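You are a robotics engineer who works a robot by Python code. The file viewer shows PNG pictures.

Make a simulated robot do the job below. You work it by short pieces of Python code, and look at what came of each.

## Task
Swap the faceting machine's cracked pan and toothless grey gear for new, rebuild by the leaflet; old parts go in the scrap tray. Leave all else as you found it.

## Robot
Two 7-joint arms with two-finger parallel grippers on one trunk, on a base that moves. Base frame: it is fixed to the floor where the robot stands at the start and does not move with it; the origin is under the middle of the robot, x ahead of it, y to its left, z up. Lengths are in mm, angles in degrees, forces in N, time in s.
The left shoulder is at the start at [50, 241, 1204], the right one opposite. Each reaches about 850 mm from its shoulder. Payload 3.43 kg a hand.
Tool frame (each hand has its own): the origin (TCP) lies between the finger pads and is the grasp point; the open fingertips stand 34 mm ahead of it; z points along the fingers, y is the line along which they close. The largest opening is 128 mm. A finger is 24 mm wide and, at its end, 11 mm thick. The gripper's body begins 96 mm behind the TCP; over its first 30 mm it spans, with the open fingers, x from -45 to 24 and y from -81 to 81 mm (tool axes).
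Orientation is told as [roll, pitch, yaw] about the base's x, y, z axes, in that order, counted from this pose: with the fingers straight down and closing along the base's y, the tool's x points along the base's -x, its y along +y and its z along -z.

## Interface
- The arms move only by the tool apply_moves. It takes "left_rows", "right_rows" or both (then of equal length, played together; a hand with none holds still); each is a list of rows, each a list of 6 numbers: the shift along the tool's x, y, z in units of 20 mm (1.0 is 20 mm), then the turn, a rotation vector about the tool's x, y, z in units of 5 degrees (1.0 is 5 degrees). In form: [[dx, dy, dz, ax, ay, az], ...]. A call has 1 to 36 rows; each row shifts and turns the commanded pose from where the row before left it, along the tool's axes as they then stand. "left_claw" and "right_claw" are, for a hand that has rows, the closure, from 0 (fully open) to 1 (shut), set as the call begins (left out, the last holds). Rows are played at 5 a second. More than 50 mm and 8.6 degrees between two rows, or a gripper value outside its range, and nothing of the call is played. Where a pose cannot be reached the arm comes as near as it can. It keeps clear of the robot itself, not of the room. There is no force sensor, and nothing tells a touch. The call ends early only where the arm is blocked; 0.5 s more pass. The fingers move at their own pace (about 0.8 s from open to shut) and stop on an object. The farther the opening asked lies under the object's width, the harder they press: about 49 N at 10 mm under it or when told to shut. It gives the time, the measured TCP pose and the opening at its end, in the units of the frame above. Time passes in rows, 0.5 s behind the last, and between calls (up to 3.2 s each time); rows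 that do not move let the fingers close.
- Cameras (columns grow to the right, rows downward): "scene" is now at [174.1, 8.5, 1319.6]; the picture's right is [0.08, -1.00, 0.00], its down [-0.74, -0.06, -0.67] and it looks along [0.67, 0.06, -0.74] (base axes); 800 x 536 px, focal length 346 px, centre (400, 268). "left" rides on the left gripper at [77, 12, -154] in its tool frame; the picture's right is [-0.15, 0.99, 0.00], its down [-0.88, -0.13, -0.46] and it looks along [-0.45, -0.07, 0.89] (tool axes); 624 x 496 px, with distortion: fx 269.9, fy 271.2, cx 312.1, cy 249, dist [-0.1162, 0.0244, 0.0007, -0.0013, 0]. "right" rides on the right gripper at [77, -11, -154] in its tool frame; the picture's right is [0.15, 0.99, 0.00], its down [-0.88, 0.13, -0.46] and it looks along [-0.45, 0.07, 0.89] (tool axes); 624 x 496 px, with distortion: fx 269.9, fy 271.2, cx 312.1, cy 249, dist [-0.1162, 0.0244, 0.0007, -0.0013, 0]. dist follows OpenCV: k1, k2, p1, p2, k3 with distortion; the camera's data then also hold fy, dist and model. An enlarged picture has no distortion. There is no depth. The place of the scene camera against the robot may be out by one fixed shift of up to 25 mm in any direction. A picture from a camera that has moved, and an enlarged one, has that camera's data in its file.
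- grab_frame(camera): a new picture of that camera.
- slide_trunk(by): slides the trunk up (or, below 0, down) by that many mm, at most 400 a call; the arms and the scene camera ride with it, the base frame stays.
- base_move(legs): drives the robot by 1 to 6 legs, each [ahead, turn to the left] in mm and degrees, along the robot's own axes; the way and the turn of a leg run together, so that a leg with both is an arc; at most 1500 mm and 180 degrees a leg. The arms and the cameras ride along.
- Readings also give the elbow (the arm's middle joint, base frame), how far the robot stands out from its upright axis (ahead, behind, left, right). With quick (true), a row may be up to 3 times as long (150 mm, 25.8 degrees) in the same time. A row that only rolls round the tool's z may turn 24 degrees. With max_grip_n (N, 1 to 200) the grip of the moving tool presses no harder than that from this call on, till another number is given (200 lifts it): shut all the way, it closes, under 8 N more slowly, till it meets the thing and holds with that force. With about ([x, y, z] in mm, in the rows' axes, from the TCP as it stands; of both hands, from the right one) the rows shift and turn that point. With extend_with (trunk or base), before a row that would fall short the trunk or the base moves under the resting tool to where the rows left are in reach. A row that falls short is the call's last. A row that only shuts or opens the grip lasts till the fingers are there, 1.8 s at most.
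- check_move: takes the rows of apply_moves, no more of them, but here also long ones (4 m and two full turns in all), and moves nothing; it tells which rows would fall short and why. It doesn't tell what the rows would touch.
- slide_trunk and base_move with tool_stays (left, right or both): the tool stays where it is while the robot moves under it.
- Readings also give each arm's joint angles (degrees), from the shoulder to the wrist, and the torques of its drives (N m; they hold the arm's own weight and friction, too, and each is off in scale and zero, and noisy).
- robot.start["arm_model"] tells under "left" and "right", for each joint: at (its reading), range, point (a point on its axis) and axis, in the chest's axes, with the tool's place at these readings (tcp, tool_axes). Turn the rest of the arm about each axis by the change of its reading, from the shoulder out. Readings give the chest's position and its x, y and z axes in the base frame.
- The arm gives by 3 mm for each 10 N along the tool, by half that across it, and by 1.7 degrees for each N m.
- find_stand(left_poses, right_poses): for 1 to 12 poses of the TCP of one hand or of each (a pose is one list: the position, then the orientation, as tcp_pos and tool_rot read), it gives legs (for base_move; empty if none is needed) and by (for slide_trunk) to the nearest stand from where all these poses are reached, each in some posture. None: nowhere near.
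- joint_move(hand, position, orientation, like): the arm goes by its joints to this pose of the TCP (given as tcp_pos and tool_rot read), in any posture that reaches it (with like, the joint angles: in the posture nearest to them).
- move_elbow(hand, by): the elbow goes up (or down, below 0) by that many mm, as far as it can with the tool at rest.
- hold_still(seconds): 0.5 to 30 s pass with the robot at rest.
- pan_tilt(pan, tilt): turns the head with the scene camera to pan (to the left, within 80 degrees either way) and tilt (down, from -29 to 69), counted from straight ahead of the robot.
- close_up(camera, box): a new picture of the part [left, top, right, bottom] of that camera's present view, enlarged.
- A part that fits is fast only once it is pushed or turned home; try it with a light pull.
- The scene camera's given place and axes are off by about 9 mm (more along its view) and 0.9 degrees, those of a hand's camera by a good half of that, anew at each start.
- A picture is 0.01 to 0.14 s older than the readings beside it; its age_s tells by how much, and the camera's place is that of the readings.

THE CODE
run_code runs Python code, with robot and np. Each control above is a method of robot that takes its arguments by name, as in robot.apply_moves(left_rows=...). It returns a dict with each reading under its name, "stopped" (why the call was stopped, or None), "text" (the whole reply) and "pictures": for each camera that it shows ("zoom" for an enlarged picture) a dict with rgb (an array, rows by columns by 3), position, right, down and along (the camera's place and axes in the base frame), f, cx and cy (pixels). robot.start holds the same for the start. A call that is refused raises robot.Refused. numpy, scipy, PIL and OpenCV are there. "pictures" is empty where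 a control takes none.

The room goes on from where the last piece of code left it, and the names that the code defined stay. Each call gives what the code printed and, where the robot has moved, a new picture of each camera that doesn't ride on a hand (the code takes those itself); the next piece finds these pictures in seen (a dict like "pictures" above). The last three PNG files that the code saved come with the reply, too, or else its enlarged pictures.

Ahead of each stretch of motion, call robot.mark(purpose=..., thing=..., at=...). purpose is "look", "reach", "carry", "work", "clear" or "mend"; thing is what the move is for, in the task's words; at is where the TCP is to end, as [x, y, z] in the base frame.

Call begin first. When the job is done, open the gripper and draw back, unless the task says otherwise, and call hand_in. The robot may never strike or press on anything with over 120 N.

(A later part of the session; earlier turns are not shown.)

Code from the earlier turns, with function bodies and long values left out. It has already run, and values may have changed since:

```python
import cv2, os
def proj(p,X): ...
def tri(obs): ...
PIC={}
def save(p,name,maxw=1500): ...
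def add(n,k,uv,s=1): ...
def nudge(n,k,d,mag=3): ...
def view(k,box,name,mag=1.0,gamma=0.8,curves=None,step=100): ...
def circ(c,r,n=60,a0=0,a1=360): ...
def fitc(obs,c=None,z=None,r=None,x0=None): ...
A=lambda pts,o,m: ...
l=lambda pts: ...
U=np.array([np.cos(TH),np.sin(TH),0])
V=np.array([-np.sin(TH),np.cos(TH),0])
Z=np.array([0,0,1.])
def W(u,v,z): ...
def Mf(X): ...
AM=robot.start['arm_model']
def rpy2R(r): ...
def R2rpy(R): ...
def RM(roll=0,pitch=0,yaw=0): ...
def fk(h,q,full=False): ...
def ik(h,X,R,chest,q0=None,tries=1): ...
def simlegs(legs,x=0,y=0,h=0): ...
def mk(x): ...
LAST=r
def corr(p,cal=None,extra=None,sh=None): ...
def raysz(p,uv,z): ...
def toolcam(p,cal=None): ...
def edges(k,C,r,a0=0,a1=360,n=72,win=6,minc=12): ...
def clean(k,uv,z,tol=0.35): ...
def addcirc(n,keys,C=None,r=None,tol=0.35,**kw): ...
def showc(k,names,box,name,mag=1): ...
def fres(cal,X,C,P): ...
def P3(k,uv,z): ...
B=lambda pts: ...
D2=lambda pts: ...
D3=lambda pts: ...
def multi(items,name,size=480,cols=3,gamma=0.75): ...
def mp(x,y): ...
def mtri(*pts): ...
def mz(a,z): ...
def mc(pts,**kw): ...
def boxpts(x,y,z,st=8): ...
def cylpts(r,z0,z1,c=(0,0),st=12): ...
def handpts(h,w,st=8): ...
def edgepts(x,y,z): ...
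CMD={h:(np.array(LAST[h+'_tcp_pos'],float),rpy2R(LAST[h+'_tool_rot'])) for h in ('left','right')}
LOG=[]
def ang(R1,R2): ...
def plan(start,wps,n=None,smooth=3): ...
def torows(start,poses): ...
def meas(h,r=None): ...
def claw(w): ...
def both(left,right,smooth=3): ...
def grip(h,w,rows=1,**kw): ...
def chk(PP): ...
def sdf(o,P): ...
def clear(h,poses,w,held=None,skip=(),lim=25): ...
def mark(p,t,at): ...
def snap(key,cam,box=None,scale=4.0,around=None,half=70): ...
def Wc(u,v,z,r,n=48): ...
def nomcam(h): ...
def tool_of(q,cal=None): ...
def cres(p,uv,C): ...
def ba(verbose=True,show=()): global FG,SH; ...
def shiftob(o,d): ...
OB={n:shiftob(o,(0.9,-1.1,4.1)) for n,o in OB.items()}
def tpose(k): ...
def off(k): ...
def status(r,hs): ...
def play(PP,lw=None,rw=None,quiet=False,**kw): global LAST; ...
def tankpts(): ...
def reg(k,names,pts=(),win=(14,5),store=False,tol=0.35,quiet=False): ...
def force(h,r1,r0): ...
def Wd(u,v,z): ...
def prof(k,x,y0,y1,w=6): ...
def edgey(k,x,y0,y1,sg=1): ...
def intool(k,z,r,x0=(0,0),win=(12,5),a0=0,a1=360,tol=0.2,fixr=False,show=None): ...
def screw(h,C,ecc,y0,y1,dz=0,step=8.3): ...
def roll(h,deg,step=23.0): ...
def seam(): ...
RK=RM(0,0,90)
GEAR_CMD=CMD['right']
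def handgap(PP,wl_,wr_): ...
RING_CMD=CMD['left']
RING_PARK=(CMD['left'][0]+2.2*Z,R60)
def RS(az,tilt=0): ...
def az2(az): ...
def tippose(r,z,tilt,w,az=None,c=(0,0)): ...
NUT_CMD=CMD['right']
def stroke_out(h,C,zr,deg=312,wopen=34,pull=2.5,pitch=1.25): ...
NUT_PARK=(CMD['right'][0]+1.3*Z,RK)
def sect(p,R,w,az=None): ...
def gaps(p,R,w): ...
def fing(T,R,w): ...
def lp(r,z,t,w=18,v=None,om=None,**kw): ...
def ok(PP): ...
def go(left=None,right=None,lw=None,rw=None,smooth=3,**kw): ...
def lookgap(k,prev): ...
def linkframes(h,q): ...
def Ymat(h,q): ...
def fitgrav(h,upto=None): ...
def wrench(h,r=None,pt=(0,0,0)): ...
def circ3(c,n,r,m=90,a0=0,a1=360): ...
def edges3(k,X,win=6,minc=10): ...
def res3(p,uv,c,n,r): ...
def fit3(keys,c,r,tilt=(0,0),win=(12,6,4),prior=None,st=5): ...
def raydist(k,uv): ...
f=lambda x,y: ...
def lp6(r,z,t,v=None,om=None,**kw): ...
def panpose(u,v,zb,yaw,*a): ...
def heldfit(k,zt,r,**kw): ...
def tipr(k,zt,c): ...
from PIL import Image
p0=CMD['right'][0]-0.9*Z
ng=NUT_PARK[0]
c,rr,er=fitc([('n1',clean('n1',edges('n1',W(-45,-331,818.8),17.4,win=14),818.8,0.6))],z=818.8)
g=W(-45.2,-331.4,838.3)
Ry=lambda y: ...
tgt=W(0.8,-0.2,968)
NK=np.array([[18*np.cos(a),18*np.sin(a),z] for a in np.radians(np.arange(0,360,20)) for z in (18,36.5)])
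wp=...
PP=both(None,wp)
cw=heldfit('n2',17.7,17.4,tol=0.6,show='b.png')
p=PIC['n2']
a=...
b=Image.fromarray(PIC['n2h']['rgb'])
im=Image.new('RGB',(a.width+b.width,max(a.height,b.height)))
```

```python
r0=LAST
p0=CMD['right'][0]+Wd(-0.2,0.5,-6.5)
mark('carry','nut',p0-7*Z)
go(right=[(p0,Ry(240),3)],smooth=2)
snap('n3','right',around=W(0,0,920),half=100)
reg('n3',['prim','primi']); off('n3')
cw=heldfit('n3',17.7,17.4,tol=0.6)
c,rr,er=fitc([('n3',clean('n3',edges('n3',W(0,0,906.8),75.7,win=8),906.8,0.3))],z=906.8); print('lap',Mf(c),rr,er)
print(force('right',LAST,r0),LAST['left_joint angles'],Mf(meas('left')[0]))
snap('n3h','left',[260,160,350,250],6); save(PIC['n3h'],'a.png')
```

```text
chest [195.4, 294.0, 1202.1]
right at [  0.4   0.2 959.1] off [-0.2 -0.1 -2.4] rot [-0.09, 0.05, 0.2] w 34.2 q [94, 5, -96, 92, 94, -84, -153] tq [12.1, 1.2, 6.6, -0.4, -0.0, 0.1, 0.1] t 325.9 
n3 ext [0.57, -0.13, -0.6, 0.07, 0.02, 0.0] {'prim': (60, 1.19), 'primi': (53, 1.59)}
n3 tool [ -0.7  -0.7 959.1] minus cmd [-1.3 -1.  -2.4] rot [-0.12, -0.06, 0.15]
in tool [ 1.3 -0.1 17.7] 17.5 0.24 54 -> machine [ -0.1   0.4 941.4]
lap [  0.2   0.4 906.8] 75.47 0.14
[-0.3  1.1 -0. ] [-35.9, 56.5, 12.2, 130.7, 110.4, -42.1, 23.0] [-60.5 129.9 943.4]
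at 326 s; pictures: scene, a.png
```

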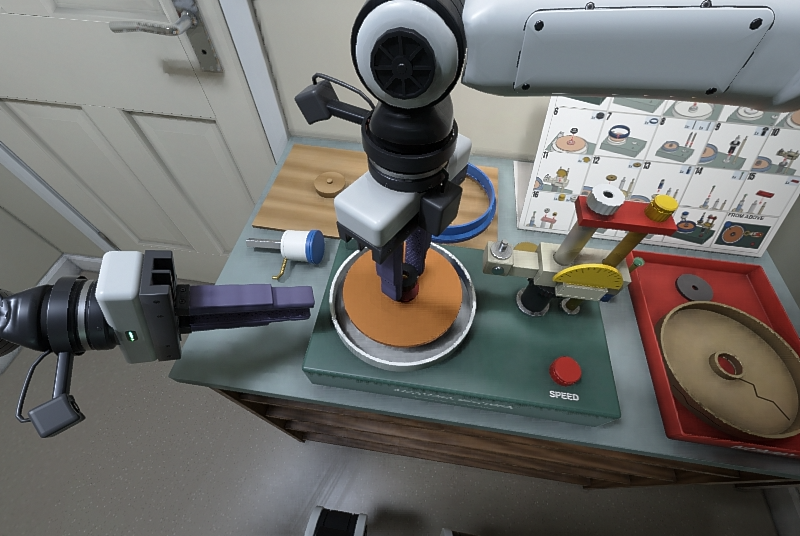

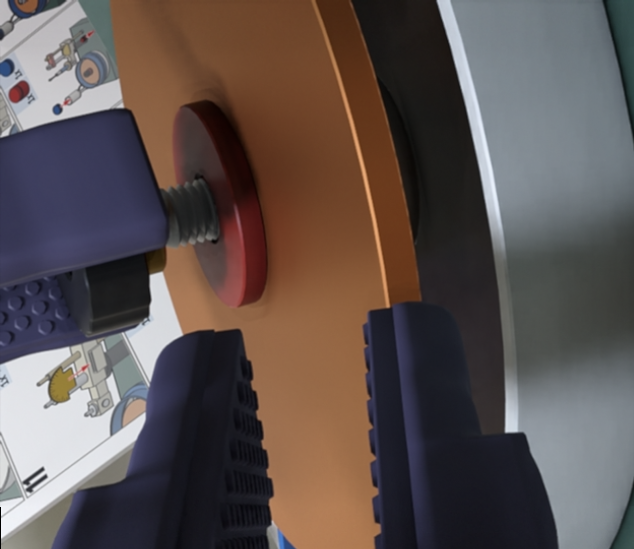

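```python
r0=LAST
p1=CMD['right'][0]+Wd(0,-0.2,-8.5)
go(right=[(p1,Ry(240),2.5)],smooth=2)
print(force('right',LAST,r0))
snap('n4','right',around=W(0,0,920),half=100)
reg('n4',['prim','primi']); off('n4')
cw=heldfit('n4',17.7,17.4,tol=0.6)
snap('n4h','left',[260,160,350,250],6); save(PIC['n4h'],'a.png')
```

```text
right at [  2.1   0.3 952.7] off [ 1.5  0.2 -0.3] rot [-0.1, -0.17, 0.2] w 34.2 q [94, 4, -97, 92, 94, -83, -153] tq [10.4, 0.2, 5.2, -0.7, 0.1, 0.1, 0.1] t 327.2 
[-0.2 -1.5  5.3]
n4 ext [0.15, -0.55, -0.66, 0.08, 0.01, 0.0] {'prim': (60, 1.21), 'primi': (51, 1.58)}
n4 tool [ -0.2  -1.  952.5] minus cmd [-0.8 -1.1 -0.5] rot [-0.17, -0.02, 0.09]
in tool [ 1.2 -0.1 17.7] 17.43 0.23 55 -> machine [  0.3   0.  934.8]
at 327 s; pictures: scene, a.png
```

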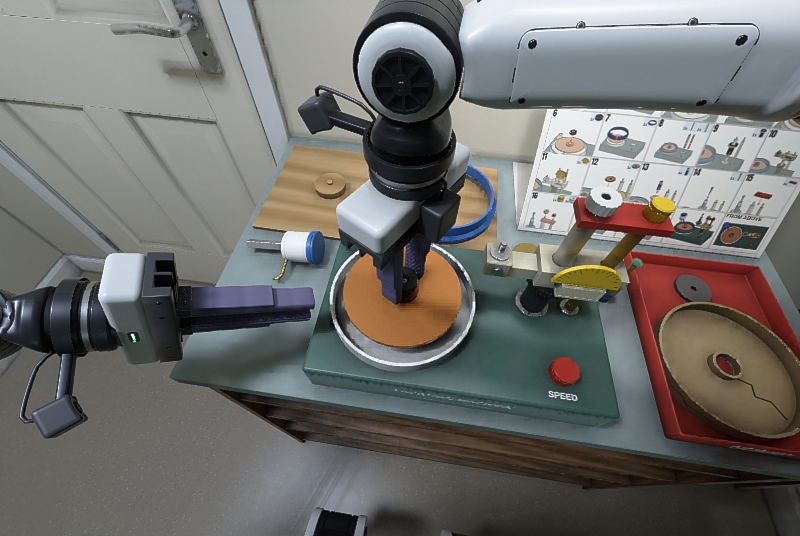

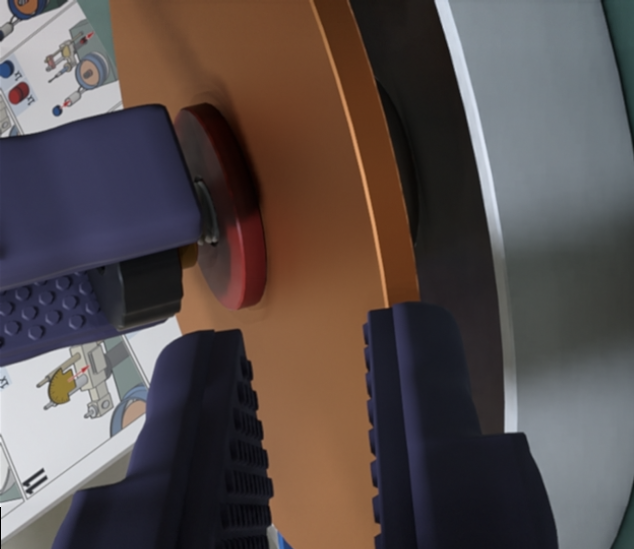

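```python
e=np.array([1.25,-0.1,0]); p1,R1=CMD['right']; ax=p1+R1@e
print(Mf(ax))
ang_=np.r_[4,np.full(34,8.5),4].cumsum()
P=[(ax-Ry(240-a)@e-1.7*a/360*Z,Ry(240-a)) for a in ang_]
ok({'right':P}); print(min(handgap({'right':P},15,34)))
mark('work','nut',P[-1][0])
play({'right':P})
print(force('right',LAST,r0),wrench('right')[0])
snap('n5','right',around=W(0,0,920),half=100)
reg('n5',['prim','primi']); off('n5')
cw=heldfit('n5',17.7,17.4,tol=0.6)
snap('n5h','left',[260,160,350,250],6); save(PIC['n5h'],'a.png')
```

```text
[  1.1   1.2 953. ]
67
chest [194.3, 293.5, 1201.7]
right at [  1.6   0.3 950.8] off [-0.3  0.  -0.8] rot [0.22, 0.03, -0.0] w 34.2 q [104, 2, -108, 92, 104, -73, 142] tq [12.3, 1.4, 5.5, -2.6, -0.3, 0.2, 0.2] t 334.8 
[-4.8 -1.5  3.5] [-1.7 -0.5  1.9]
n5 ext [-0.43, 0.35, -0.86, 0.19, 0.01, -0.0] {'prim': (61, 1.15), 'primi': (55, 1.6)}
n5 tool [  0.9  -1.  951.2] minus cmd [-1.  -1.2 -0.4] rot [0.18, -0.01, 0.04]
in tool [ 1.2 -0.2 17.7] 17.41 0.24 59 -> machine [  0.    0.  933.5]
at 335 s; pictures: scene, a.png
```

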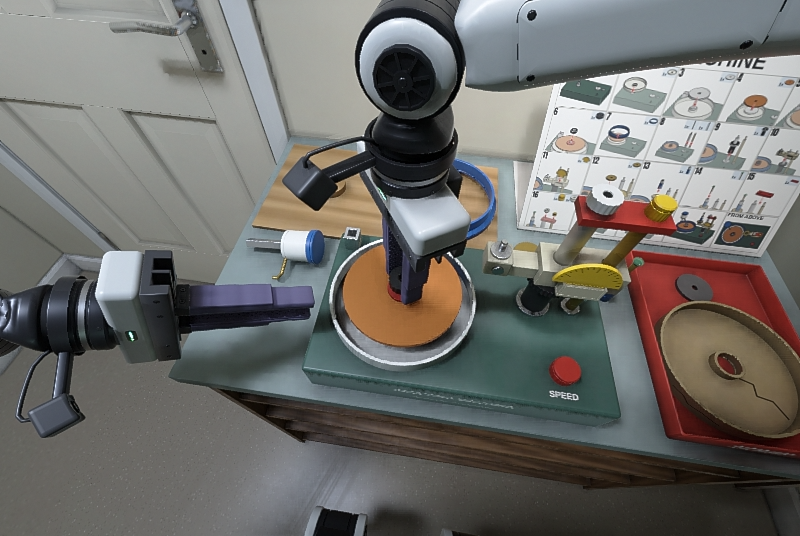

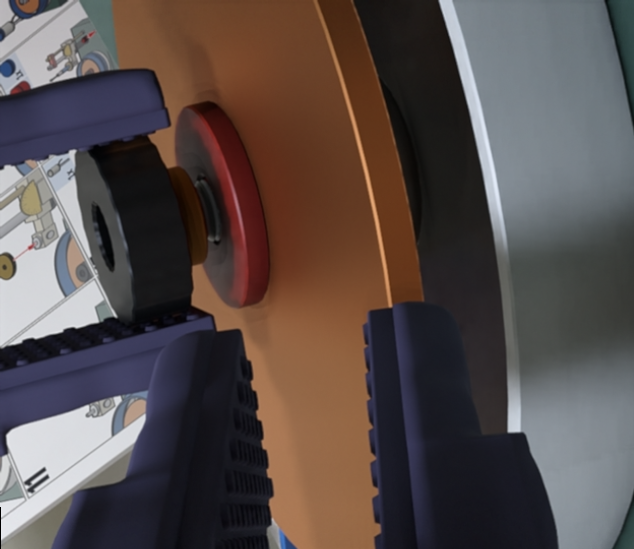

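```python
def stroke_in(h,C,zr,yaw0,deg,wopen,press=1.0,pitch=1.75):
    """open, wind back to yaw0, grip, turn clockwise by deg"""
    p,R=CMD[h]; y=np.degrees(np.arctan2((R@[0,1,0])@(-U),(R@[0,1,0])@V))
    play({h:[(C+zr*Z,R)]},quiet=True,**{h[0]+'w':wopen})
    return y
AXN=W(1.0,0.9,0)
def yawof(R): 
    y=R@[0,1,0]; return np.degrees(np.arctan2(-y@U,y@V))
print(yawof(CMD['right'][1]),yawof(Ry(240)))
def stroke_in(h,C,zc,back,deg,wopen,press=1.0,pitch=1.75):
    play({h:[(C+zc*Z,CMD[h][1])]},quiet=True,**{h[0]+'w':wopen})
    play({h:roll(h,back)},quiet=True)
    grip(h,0,quiet=True); rb=LAST
    p,R=CMD[h]; q=p-(press+pitch*deg/360/2)*Z; C0=CMD[h]; CMD[h]=(q,R); P=[(q,R)]+roll(h,-deg); CMD[h]=C0
    play({h:P}); print('tq7',rb[h+'_joint torques'][6],'->',LAST[h+'_joint torques'][6],'z',rb[h+'_tcp_pos'][2],'->',LAST[h+'_tcp_pos'][2],wrench(h)[0])
    return zc-pitch*deg/360
print(Mf(AXN),AXN)
mark('work','nut',AXN+950*Z)
zc=stroke_in('right',AXN,953.0,297,312,46)
snap('n6','right',around=W(0,0,920),half=100)
reg('n6',['prim','primi']); off('n6')
cw=heldfit('n6',17.7,17.4,tol=0.6)
snap('n6h','left',[260,160,350,250],6); save(PIC['n6h'],'a.png')
```

```text
-57.0 -120.00000000000001
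[1.  0.9 0. ] [593.4 294.    0. ]
chest [194.7, 293.6, 1201.7]
chest [193.9, 295.0, 1201.1]
chest [193.9, 295.0, 1201.1]
chest [193.9, 293.1, 1204.8]
right at [ -0.2   1.1 949.7] off [-1.2  0.2 -1.5] rot [-0.13, 0.06, 0.1] w 34.2 q [104, 2, -108, 92, 104, -73, 157] tq [11.6, 1.4, 5.9, -1.1, 0.2, 0.1, 0.2] t 343.2 
tq7 0.16 -> 0.16 z 951.1 -> 949.7 [ 0.7 -0.1  1.5]
n6 ext [-0.54, 0.67, 0.34, 0.12, 0.01, -0.0] {'prim': (62, 1.12), 'primi': (56, 1.56)}
n6 tool [  0.6  -0.5 950. ] minus cmd [-0.4 -1.4 -1.3] rot [0.04, 0.04, 0.04]
in tool [ 0.8 -0.2 17.7] 17.44 0.26 61 -> machine [  0.1   0.2 932.3]
at 343 s; pictures: scene, a.png
```

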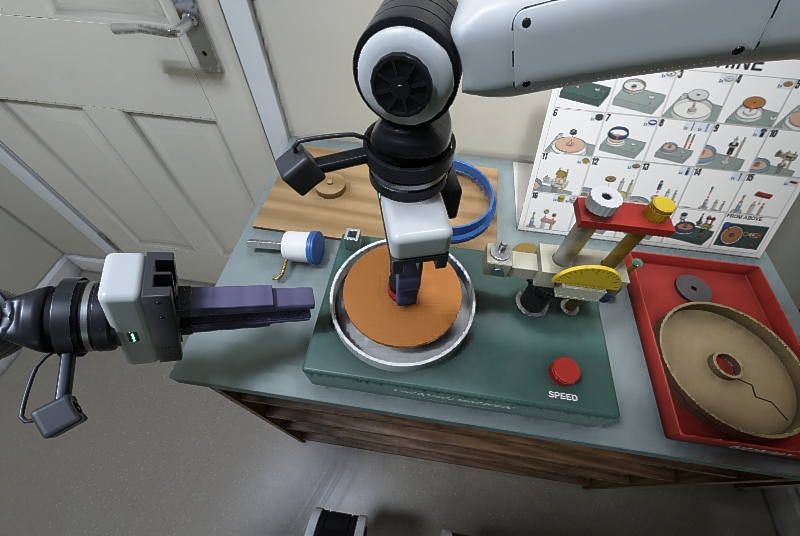

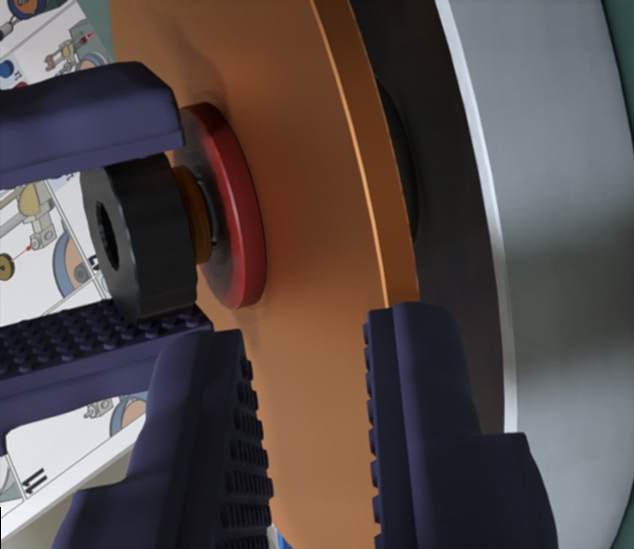

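```python
zc=stroke_in('right',AXN,951.8,312,312,46,pitch=1.5)
snap('n7','right',around=W(0,0,920),half=100)
reg('n7',['prim','primi']); off('n7')
cw=heldfit('n7',17.7,17.4,tol=0.6)
snap('n7h','left',[260,160,350,250],6); save(PIC['n7h'],'a.png')
```

```text
chest [194.3, 294.7, 1202.5]
chest [194.2, 294.7, 1202.5]
right at [  1.6   0.8 948.9] off [ 0.6 -0.1 -1.2] rot [0.0, 0.0, -0.1] w 34.3 q [103, 2, -107, 92, 103, -73, 158] tq [12.7, 1.2, 6.5, -1.6, -0.1, 0.0, 0.2] t 352.3 
tq7 0.12 -> 0.22 z 949.5 -> 948.9 [-0.4  0.  -0.6]
n7 ext [0.08, 0.39, -0.18, 0.12, 0.0, 0.0] {'prim': (62, 1.14), 'primi': (58, 1.63)}
n7 tool [  0.4  -0.7 948.2] minus cmd [-0.6 -1.6 -1.9] rot [0.1, -0.08, -0.03]
in tool [ 1.  -0.2 17.7] 17.49 0.23 57 -> machine [  0.    0.2 930.5]
at 352 s; pictures: scene, a.png
```

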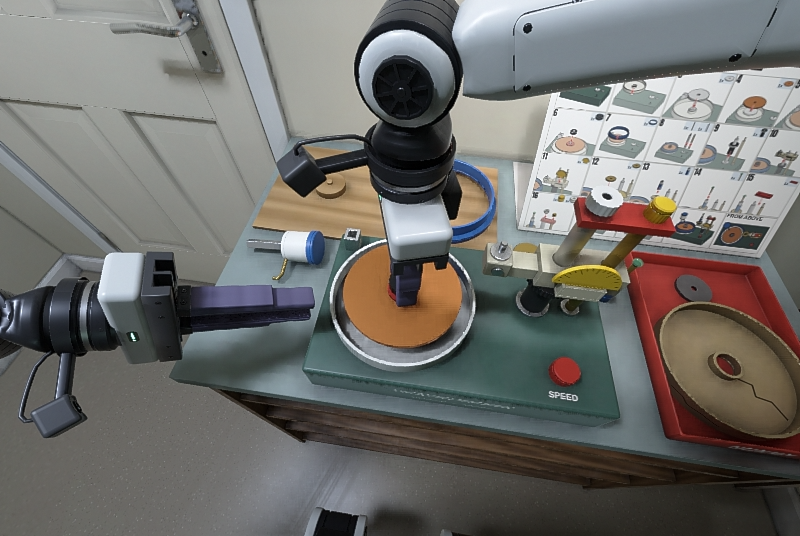

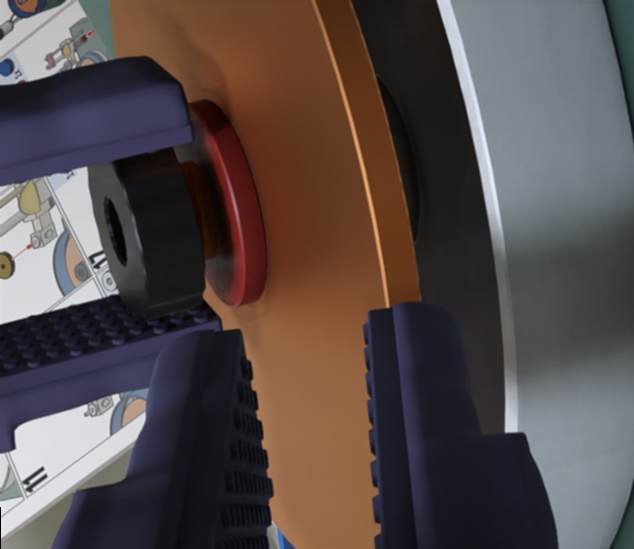

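```python
zc=stroke_in('right',AXN,950.6,312,140,46,pitch=1.5)
def lag(h): return float((yawof(meas(h)[1])-yawof(CMD[h][1])+180)%360-180)
print(lag('right'))
tot=140
while tot<312 and abs(LAST['right_joint torques'][6]-0.17)<0.3:
    play({'right':roll('right',-43)},quiet=True); tot+=43
    print(tot,'tq7',LAST['right_joint torques'][6],'lag',round(lag('right'),2),'z',LAST['right_tcp_pos'][2],'w',LAST['right_width'])
snap('n8','right',around=W(0,0,920),half=100)
reg('n8',['prim','primi']); off('n8')
cw=heldfit('n8',17.7,17.4,tol=0.6)
snap('n8h','left',[260,160,350,250],6); save(PIC['n8h'],'a.png')
```

```text
chest [194.7, 294.5, 1200.8]
chest [194.7, 294.6, 1200.8]
chest [194.9, 293.6, 1202.5]
right at [  1.3   0.7 948.3] off [ 0.3 -0.2 -1. ] rot [0.1, 0.02, -0.0] w 34.4 q [96, 4, -100, 92, 96, -80, -13] tq [11.9, -0.0, 7.7, -0.2, 0.2, 0.6, 0.2] t 359.8 
tq7 0.2 -> 0.2 z 949.3 -> 948.3 [ 0.7 -2.5 -0.1]
-5.684341886080802e-14
183 tq7 0.69 lag 1.1 z 948.1 w 34.4
n8 ext [-0.86, -1.21, -1.35, -0.07, 0.01, 0.0] {'prim': (62, 0.61), 'primi': (53, 0.52)}
n8 tool [  0.2   0.3 948.1] minus cmd [-0.8 -0.6 -1.2] rot [0.12, 0.01, 1.15]
in tool [ 0.7 -0.1 17.7] 17.33 0.28 59 -> machine [ -0.1  -0.3 930.4]
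at 361 s; pictures: scene, a.png
```

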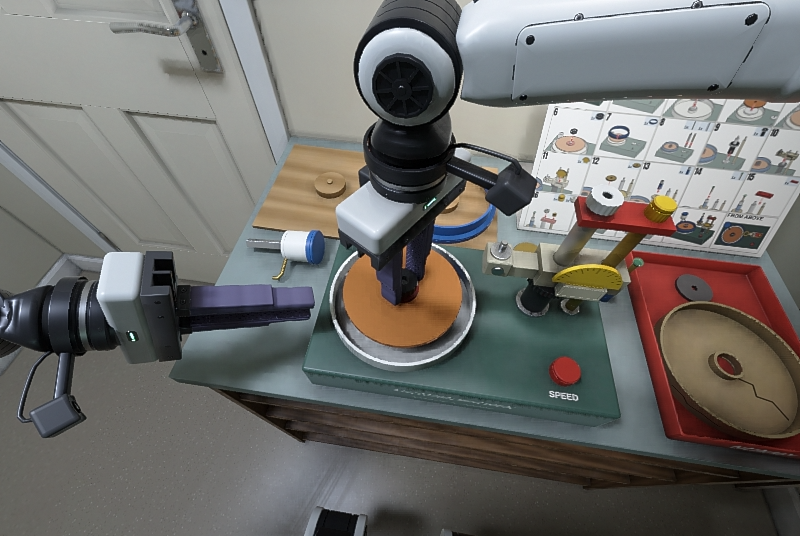

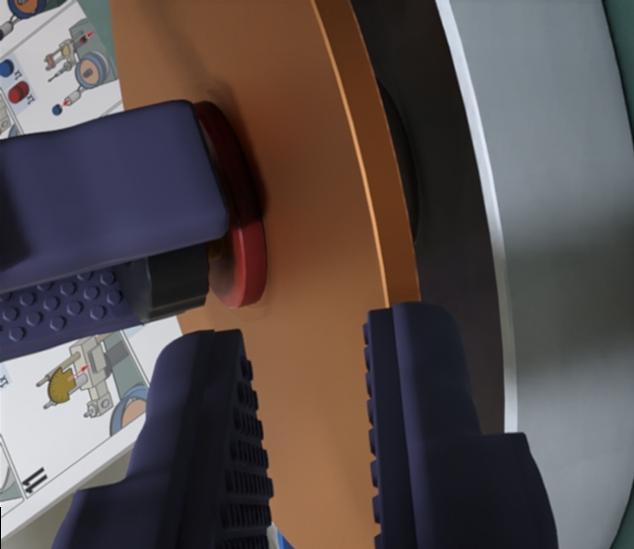

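```python
def knurl(k,zt=929.6,r=17.5,c=None):
    """phase of the knurl in the machine frame"""
    p=corr(PIC[k]); c=W(0,0,zt) if c is None else c; a=np.radians(np.arange(0,360,1.0)); rs=np.arange(r-2,r+2,0.1)
    X=np.array([[c+rr*(np.cos(t)*U+np.sin(t)*V) for rr in rs] for t in a]); uv=proj(p,X.reshape(-1,3)).reshape(len(a),len(rs),2).astype(np.float32)
    return cv2.remap(p['rgb'],uv[...,0],uv[...,1],cv2.INTER_LINEAR)
play({'right':[(CMD['right'][0],Ry(yawof(CMD['right'][1])-x)) for x in (3,6,8)]})
print('tq7',LAST['right_joint torques'][6],'lag',round(lag('right'),2))
snap('n9','right',around=W(0,0,920),half=100); reg('n9',['prim','primi']); off('n9')
A_=knurl('n8'); B_=knurl('n9')
im=np.concatenate([A_.transpose(1,0,2),B_.transpose(1,0,2)],0); im=(255*(im/255.)**0.6).astype(np.uint8)
Image.fromarray(cv2.resize(im,None,fx=4,fy=4,interpolation=cv2.INTER_CUBIC)).save('a.png')
a=view('n8',[420,470,720,750],None,2.4,0.6); b=view('n9',[420,470,720,750],None,2.4,0.6)
im=Image.new('RGB',(a.width+b.width,a.height)); im.paste(a,(0,0)); im.paste(b,(a.width,0)); im.save('b.png')
```

```text
right at [  1.1   0.8 948.1] off [ 0.1 -0.1 -1.2] rot [-0.08, 0.06, 1.5] w 34.3 q [97, 4, -101, 92, 97, -79, 36] tq [12.5, 1.8, 6.6, -1.5, 0.2, 0.0, 0.8] t 361.6 
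tq7 0.81 lag 1.5
n9 ext [-1.74, -1.13, 0.33, -0.03, -0.01, 0.0] {'prim': (60, 0.56), 'primi': (42, 0.56)}
n9 tool [  0.3   0.4 948.1] minus cmd [-0.7 -0.5 -1.2] rot [0.07, 0.02, 1.43]
at 362 s; pictures: scene, a.png, b.png
```

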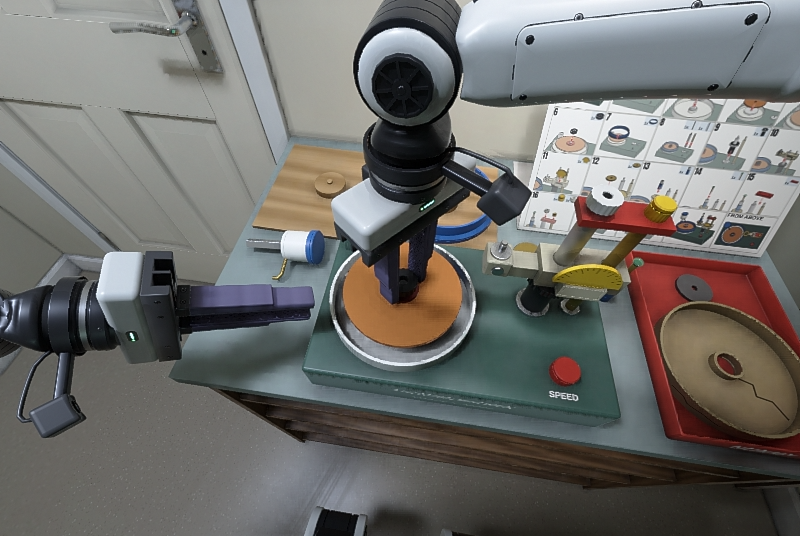

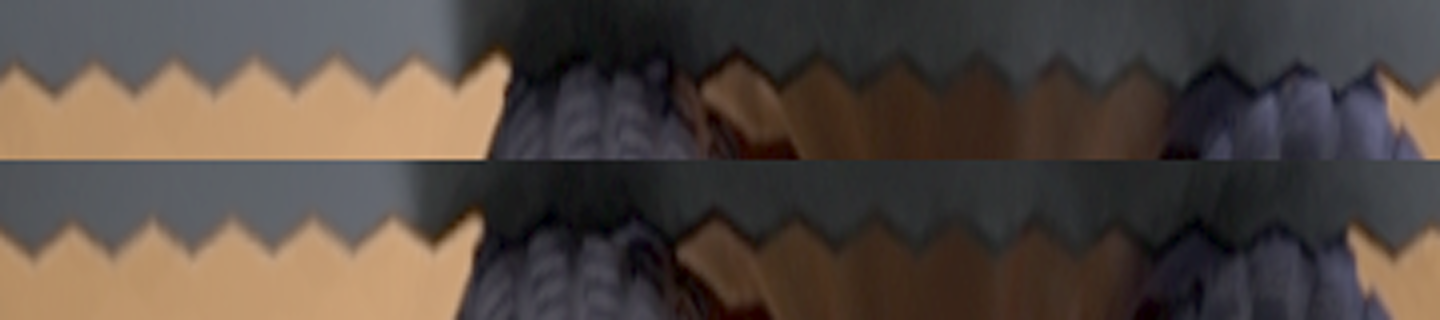

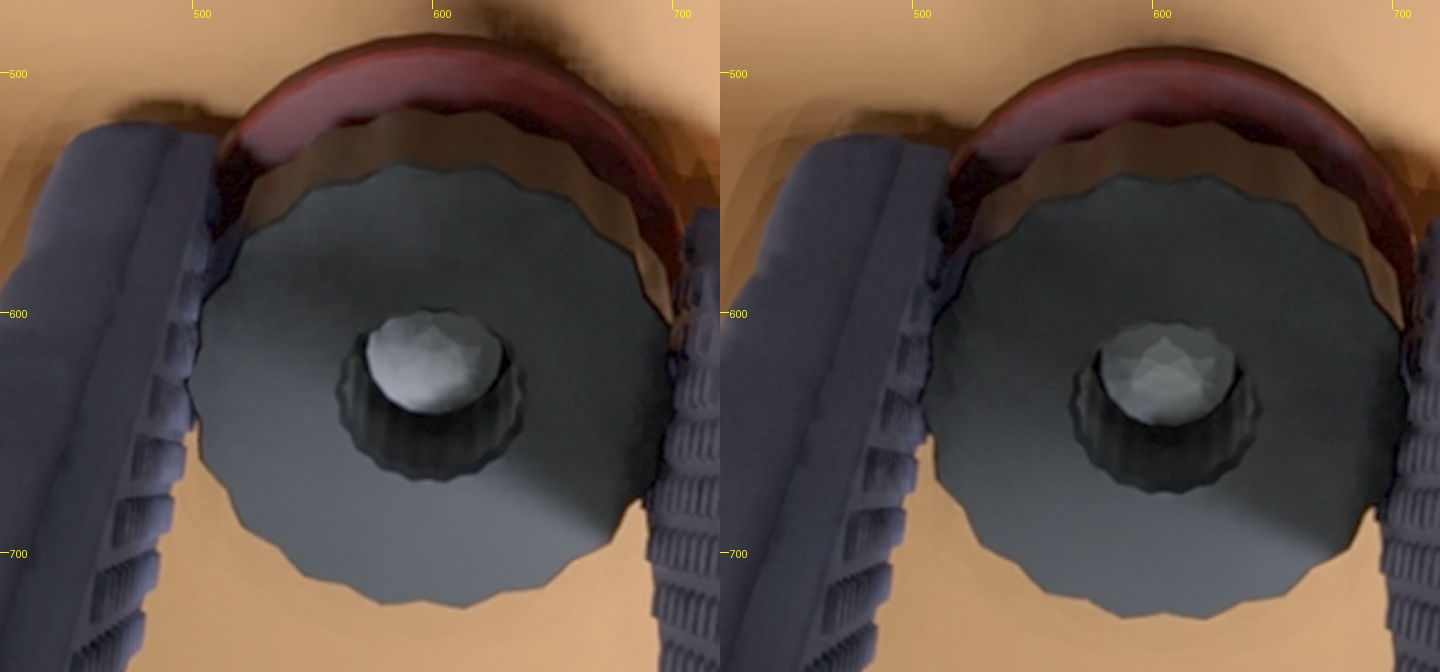

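```python
play({'right':[(CMD['right'][0],Ry(yawof(CMD['right'][1])-x)) for x in (4,9,14)]})
print('tq7',LAST['right_joint torques'][6],'lag',round(lag('right'),2))
snap('n10','right',around=W(0,0,920),half=100); reg('n10',['prim','primi']); off('n10')
im=np.concatenate([knurl(k).transpose(1,0,2) for k in ('n8','n9','n10')],0); im=(255*(im/255.)**0.6).astype(np.uint8)
Image.fromarray(cv2.resize(im,None,fx=4,fy=4,interpolation=cv2.INTER_CUBIC)).save('a.png')
```

```text
right at [  0.9   0.8 948.1] off [-0.1 -0.1 -1.2] rot [-0.06, 0.08, 0.9] w 34.4 q [97, 4, -101, 92, 97, -79, 51] tq [12.3, 1.4, 7.0, -1.4, 0.2, -0.0, 0.7] t 362.6 
tq7 0.7 lag 0.9
n10 ext [-0.18, -0.21, -0.14, 0.06, 0.02, -0.0] {'prim': (60, 1.24), 'primi': (52, 1.67)}
n10 tool [  0.4   0.2 947.7] minus cmd [-0.6 -0.7 -1.6] rot [0.07, -0.11, 0.8]
at 363 s; pictures: scene, a.png
```

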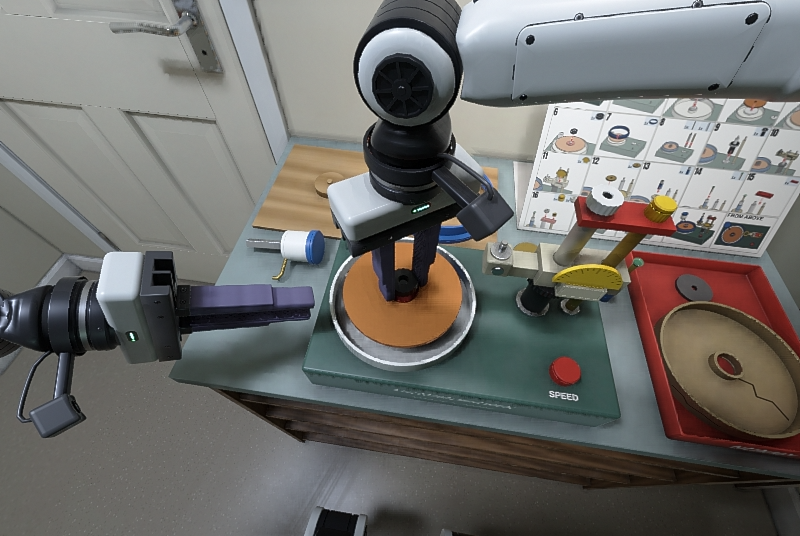

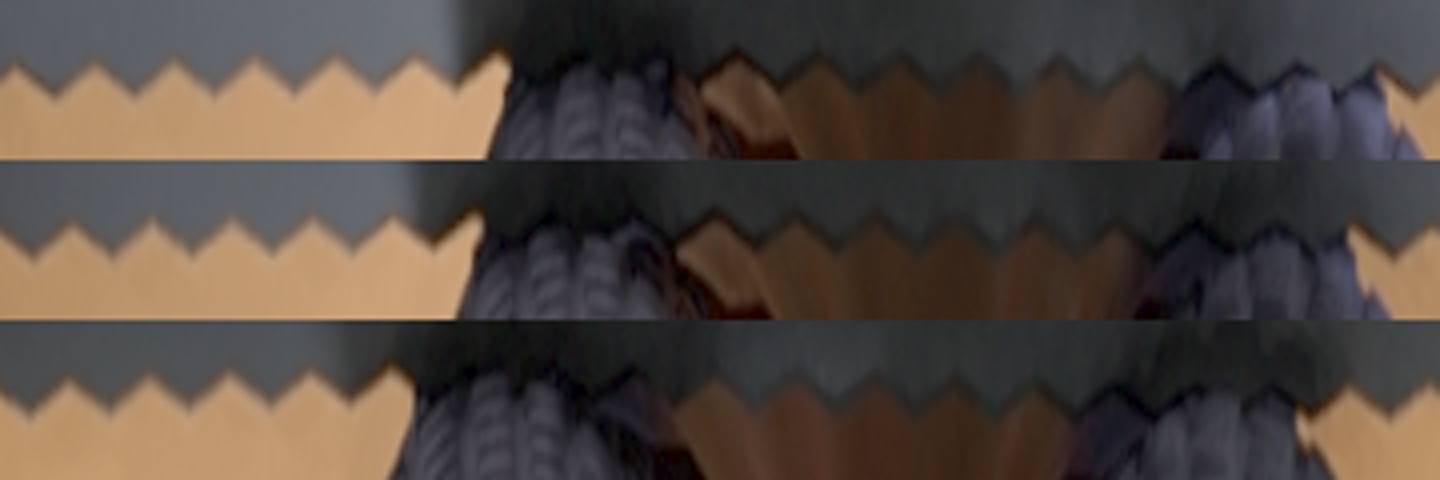

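```python
r0=LAST
p,R=CMD['right']
mark('work','nut',p+5*Z)
play({'right':[(p+2.5*Z,R),(p+5*Z,R)]})
print(force('right',LAST,r0),r0['right_tcp_pos'][2],LAST['right_tcp_pos'][2])
print(OB)
print(Mf(RING_PARK[0]),yawof(RING_PARK[1]),Mf(RING_CMD[0]),Mf(GEAR_CMD[0]))
X,Rt,P,Ax=fk('right',LAST['right_joint angles'],True); print([Mf(x) for x in P],Mf(np.array(LAST['right_elbow'])) if 'right_elbow' in LAST else LAST.keys())
```

```text
right at [  1.    0.9 948.1] off [ 0.  -0.  -6.2] rot [-0.2, 0.11, 0.6] w 34.2 q [97, 4, -101, 92, 97, -79, 51] tq [17.0, 3.5, 11.2, -2.4, -0.4, -0.2, 0.5] t 363.2 
[ -1.8   1.5 -13.6] 948.1 948.1
{'table': ('b', (-127.1, 400.9), (-629.1, 309.9), (774.1, 799.6)), 'base': ('b', (-108.1, 108.9), (-269.1, 107.9), (799.1, 870.1)), 'board': ('b', (146.9, 382.9), (-149.1, 293.9), (799.1, 808.6)), 'socket': ('b', (75.9, 96.9), (74.9, 96.9), (870.1, 898.1)), 'head': ('b', (9, 42), (-150, -92.5), (948, 975)), 'carriage': ('b', (-7.1, 46.9), (-244.1, -147.1), (934.1, 982.1)), 'protr': ('b', (-3.1, 6.9), (-239.1, -156.1), (964.1, 1012.1)), 'mast': ('b', (12.9, 37.9), (-233.1, -163.1), (870.1, 1054.1)), 'wheel': ('c', (25.599999999999998, -174.79999999999998), 30, (919.1, 949.1)), 'bar': ('b', (9.9, 41.9), (-241.1, -156.1), (1044.1, 1060.1)), 'knobs': ('b', (9.9, 41.9), (-237.1, -159.1), (1054.1, 1075.1)), 'speed': ('c', (-67.1, -205.1), 16, (870.1, 890.1)), 'stand': ('c', (258.9, -42.6), 30, (808.1, 826.6)), 'wall': ('b', (398.9, 500.9), (-901.1, 898.9), (4.1, 2504.1)), 'leaflet': ('l',), 'trayL': ('b', (-107.1, 176.9), (-365.1, -360.1), (799.1, 830.1)), 'trayR': ('b', (-107.1, 176.9), (-568.1, -563.1), (799.1, 830.1)), 'trayF': ('b', (-107.1, -102.1), (-568.1, -360.1), (799.1, 830.1)), 'trayB': ('b', (171.9, 176.9), (-568.1, -360.1), (799.1, 830.1)), 'tank':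 ('b', (40, 132), (152, 284), (800, 858)), 'chuck': ('c', (99, -317.2), 11, (800, 904)), 'stud': ('c', (25.5, -106.6), 10, (974, 993)), 'ring': ('c', (259.5, -42), 99.5, (808, 842)), 'spindle': ('c', (0, 0), 6.5, (870, 922)), 'nut': ('c', (-44.6, -331.6), 18, (800, 819)), 'washer': ('c', (0, 0), 20, (906.8, 910.8)), 'lap': ('c', (0, 0), 76, (900.8, 906.8)), 'collar': ('c', (0, 0), 15, (870, 893.6)), 'ogear': ('c', (132, -463.5), 27, (802, 809)), 'opan': ('c', (1, -463), 95, (803, 828)), 'stand2': ('c', (262.8, 177), 30, (808, 826.5)), 'pan': ('c', (0, 0), 95, (870, 894)), 'platen': ('c', (0, 0), 48, (892.8, 900.8))}
[181.9   3.6 862.9] 60.00000000000001 [  0.8  90.  941.5] [  27.2 -106.4 1010.4]
[array([-476.3, -536.7,    0. ]), array([-467.9, -600.6,    0. ]), array([-375.8, -594.7,   11.8]), array([-161.8, -561.3,   35.7]), array([-149. , -465.4,   19.9]), array([-163.7, -265.6,  -18.5]), array([-163.8, -265.6,  -73.5])] [ -35.6 -290.3 1238.3]
at 363 s; pictures: scene
```

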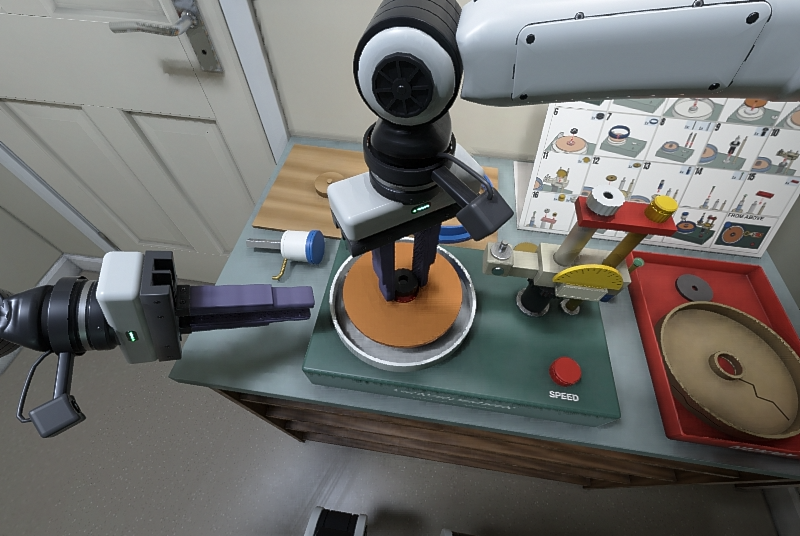

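```python
def chest(r=None):
    r=r or LAST
    ks=[k for k in r if k.startswith('chest')]
    return np.array(r['chest position']),ks
print(chest(),[ (k,LAST[k]) for k in chest()[1]])
def chain(h,q,r=None):
    r=r or LAST; C=np.array(r['chest position']); Rc=np.array([r[k] for k in r if k.startswith('chest') and k!='chest position'],float).reshape(3,3).T
    X,Rt,P,Ax=fk(h,q,True); return C+Rc@X,Rc@Rt,P@Rc.T+C,Ax@Rc.T
X,Rt,P,Ax=chain('right',LAST['right_joint angles']); print(Mf(X),Mf(P))
for c_,r_ in LOG:
    m=Mf(np.array(r_['right_tcp_pos']))
    if m[0]>60: print(r_['time_s'],m,round(yawof(rpy2R(r_['right_tool_rot']))),'elbow',Mf(np.array(r_['right_elbow'])),np.round(r_['right_joint angles']).tolist())
print(AM['right']['range'])
```

```text
(array([ 193.7,  293.9, 1202.9]), ['chest position', 'chest axes']) [('chest position', [193.7, 293.9, 1202.9]), ('chest axes', [[0.9917, -0.1285, -0.0005], [0.1285, 0.9917, -0.0002], [0.0006, 0.0001, 1.0]])]
[ -0.8   0.5 948.2] [[-344.9 -228.  1202.9]
 [-344.8 -292.4 1202.9]
 [-252.7 -298.4 1214.7]
 [ -36.2 -292.8 1238.4]
 [ -11.1 -199.3 1222.7]
 [  -0.1    0.7 1184.2]
 [  -0.2    0.7 1129.2]]
99.4 [  99.  -317.   851.2] 90 elbow [-121.2 -506.9 1160.2] [81.0, 47.0, -98.0, 90.0, 83.0, -76.0, -46.0]
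100.0 [  99.  -317.3  851.2] 90 elbow [-121.2 -506.9 1160.2] [81.0, 47.0, -98.0, 90.0, 83.0, -76.0, -46.0]
100.4 [  99.1 -317.2  851.2] 90 elbow [-121.2 -506.9 1160.2] [81.0, 47.0, -98.0, 90.0, 83.0, -76.0, -46.0]
101.4 [  99.7 -317.5  849.8] 90 elbow [-121.2 -506.9 1160.2] [81.0, 47.0, -98.0, 90.0, 83.0, -76.0, -46.0]
114.7 [ 131.7 -463.8  848.9] 0 elbow [-147.7 -530.2 1175.1] [82.0, 54.0, -101.0, 70.0, 91.0, -73.0, 17.0]
115.9 [ 131.8 -463.4  837.8] 0 elbow [-144.3 -528.4 1168.7] [81.0, 53.0, -101.0, 70.0, 91.0, -72.0, 17.0]
116.5 [ 131.9 -463.3  837.9] 0 elbow [-144.7 -529.  1172.5] [81.0, 53.0, -100.0, 70.0, 91.0, -72.0, 17.0]
243.1 [ 159.4 -107.8  996.8] 83 elbow [ -38.4 -331.  1245.1] [99.0, 11.0, -99.0, 64.0, 101.0, -87.0, -31.0]
[[-66.0, 170.0], [-23.0, 147.0], [-147.0, 147.0], [2.0, 144.0], [-164.0, 164.0], [-115.0, 115.0], [-172.0, 172.0]]
at 363 s; pictures: none, as the robot has not moved
```

```python
OB['nut']=('c',(0,0),18,(910.8,930))
p,R=CMD['right']
GY=165
wr=[(p+35*Z,R,18),(W(55,-25,1045),Ry(65),32,8),(W(145,-105,1045),Ry(120),32,8),(W(161,-198,985),Ry(GY),28,8)]
RPp,RPr=RING_PARK
wl=[(W(-62,150,985),RM(-60,0,25),18,5),(W(20,150,1015),RM(-30,0,35),28,7),(W(140,60,985),RM(0,0,55),30,7),(RPp+45*Z,RPr,24)]
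PP=both(wl,wr); ok(PP)
print(len(PP['left']),handgap(PP,18,64))
clear('left',PP['left'],18); clear('right',PP['right'][2:],64)
# forearm thickness from the picture
snap('fa','scene',[340,0,800,260],2)
X,Rt,P,Ax=chain('right',LAST['right_joint angles'])
curves=[np.linspace(P[4],P[5],20),np.linspace(P[3],P[4],10),np.linspace(P[5],X,20)]
pc=corr(PIC['fa'])
for rad in (40,50):
    A_=np.linspace(P[3],P[5],20); d=(P[5]-P[3])/np.linalg.norm(P[5]-P[3]); nn=np.cross(A_-pc['position'],d); nn/=np.linalg.norm(nn,axis=1)[:,None]; curves+=[A_+rad*nn,A_-rad*nn]
view('fa',[0,0,920,520],'a.png',1.5,0.8,curves)
```

```text
21 [55, 59, 69, 79, 90, 101, 96, 96, 100, 104, 98, 88, 71, 46, 25, 31, 43, 33, 19, 12, 12]
left clearance []
right clearance []
at 363 s; pictures: scene, a.png
```

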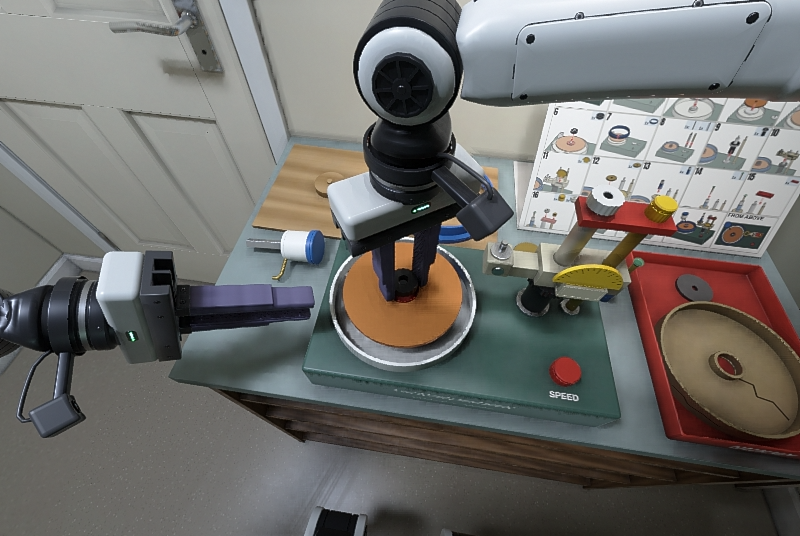

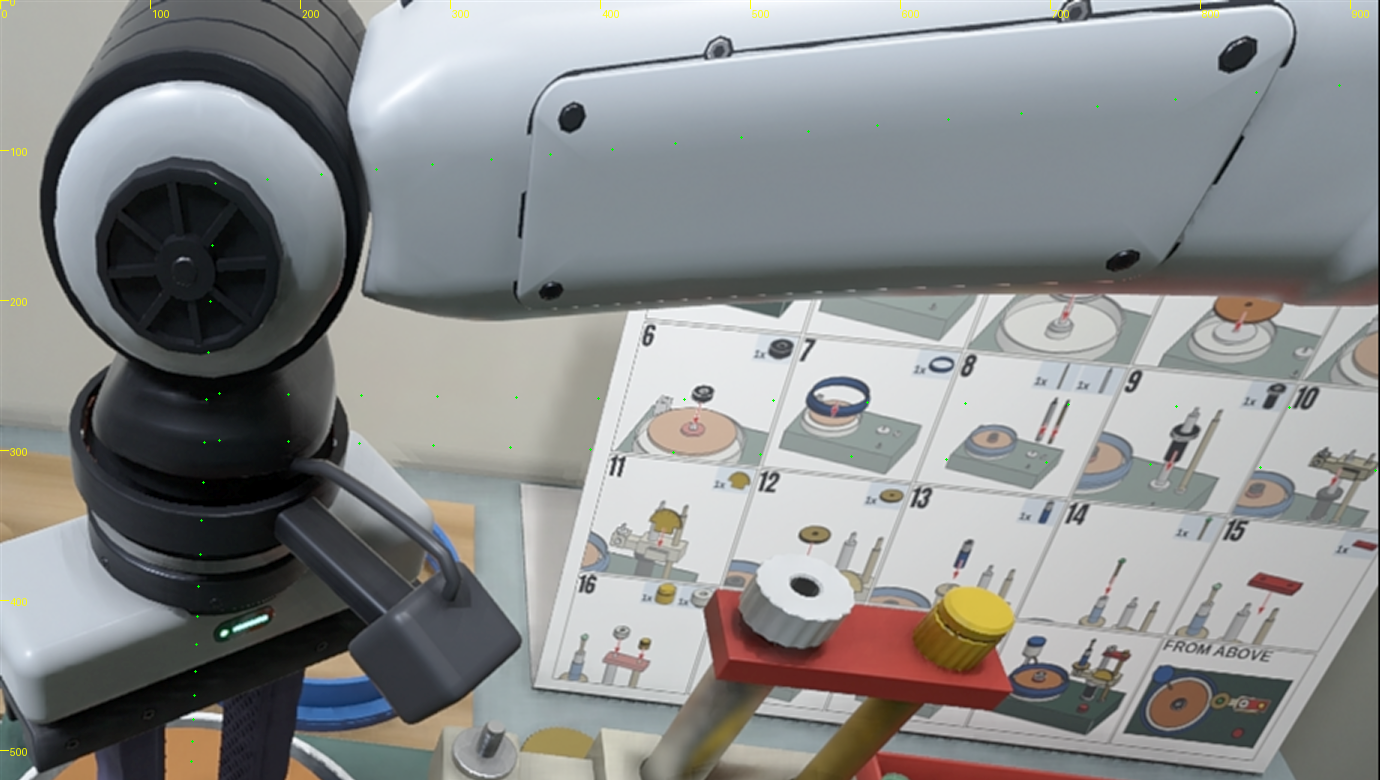

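```python
wr=[(p+35*Z,R,18),(W(55,-30,1045),Ry(65),36,8),(W(140,-125,1045),Ry(115),36,8),(W(161,-255,995),Ry(GY),32,8)]
wl=[(W(-62,150,985),RM(-60,0,25),14,4),(W(20,150,1015),RM(-30,0,35),24,6),(W(140,60,985),RM(0,0,55),26,6),(RPp+45*Z,RPr,20)]
PL=plan(CMD['left'],wl); PR=plan(CMD['right'],wr); n=max(len(PL),len(PR)); print(len(PL),len(PR))
PP={'left':PL+[PL[-1]]*(n-len(PL)),'right':PR+[PR[-1]]*(n-len(PR))}; ok(PP)
print(handgap(PP,18,64)); clear('left',PP['left'],18); clear('right',PP['right'][1:],64)
mark('clear','nut',p+35*Z)
play({'right':[(p-2*Z,R)]},rw=64,quiet=True)
PR=plan(CMD['right'],wr); n=max(len(PL),len(PR)); PP={'left':PL+[PL[-1]]*(n-len(PL)),'right':PR+[PR[-1]]*(n-len(PR))}
mark('reach','splash ring',RPp)
play(PP,lw=18)
print('elbow',Mf(np.array(LAST['right_elbow'])))
snap('sn','scene',[310,215,540,385]); save(PIC['sn'],'a.png')
snap('rg1','left',around=W(230,-20,830),half=130); save(PIC['rg1'],'b.png')
```

```text
22 21
[55, 59, 69, 81, 95, 107, 111, 113, 121, 129, 131, 125, 114, 95, 75, 73, 83, 76, 74, 74, 73, 69]
left clearance []
right clearance [(15.8, 'fing', 'nut', 0)]
left at [182.2   2.2 910.2] off [ 0.3 -1.5  2.3] rot [0.0, 0.0, -0.1] w 17.9 q [75, 5, -72, 54, 69, -94, 105] tq [18.0, -0.0, 3.8, 2.2, 0.0, 0.1, 0.0] t 369.5 
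right at [ 162.5 -254.1  992.3] off [ 1.5  0.9 -2.7] rot [-0.29, 0.08, 0.3] w 64.2 q [94, 33, -92, 75, 93, -91, -123] tq [14.6, 0.2, 6.5, -0.6, -0.0, -0.0, 0.1] t 369.5 
elbow [ -71.7 -439.5 1221.2]
at 370 s; pictures: scene, a.png, b.png
```

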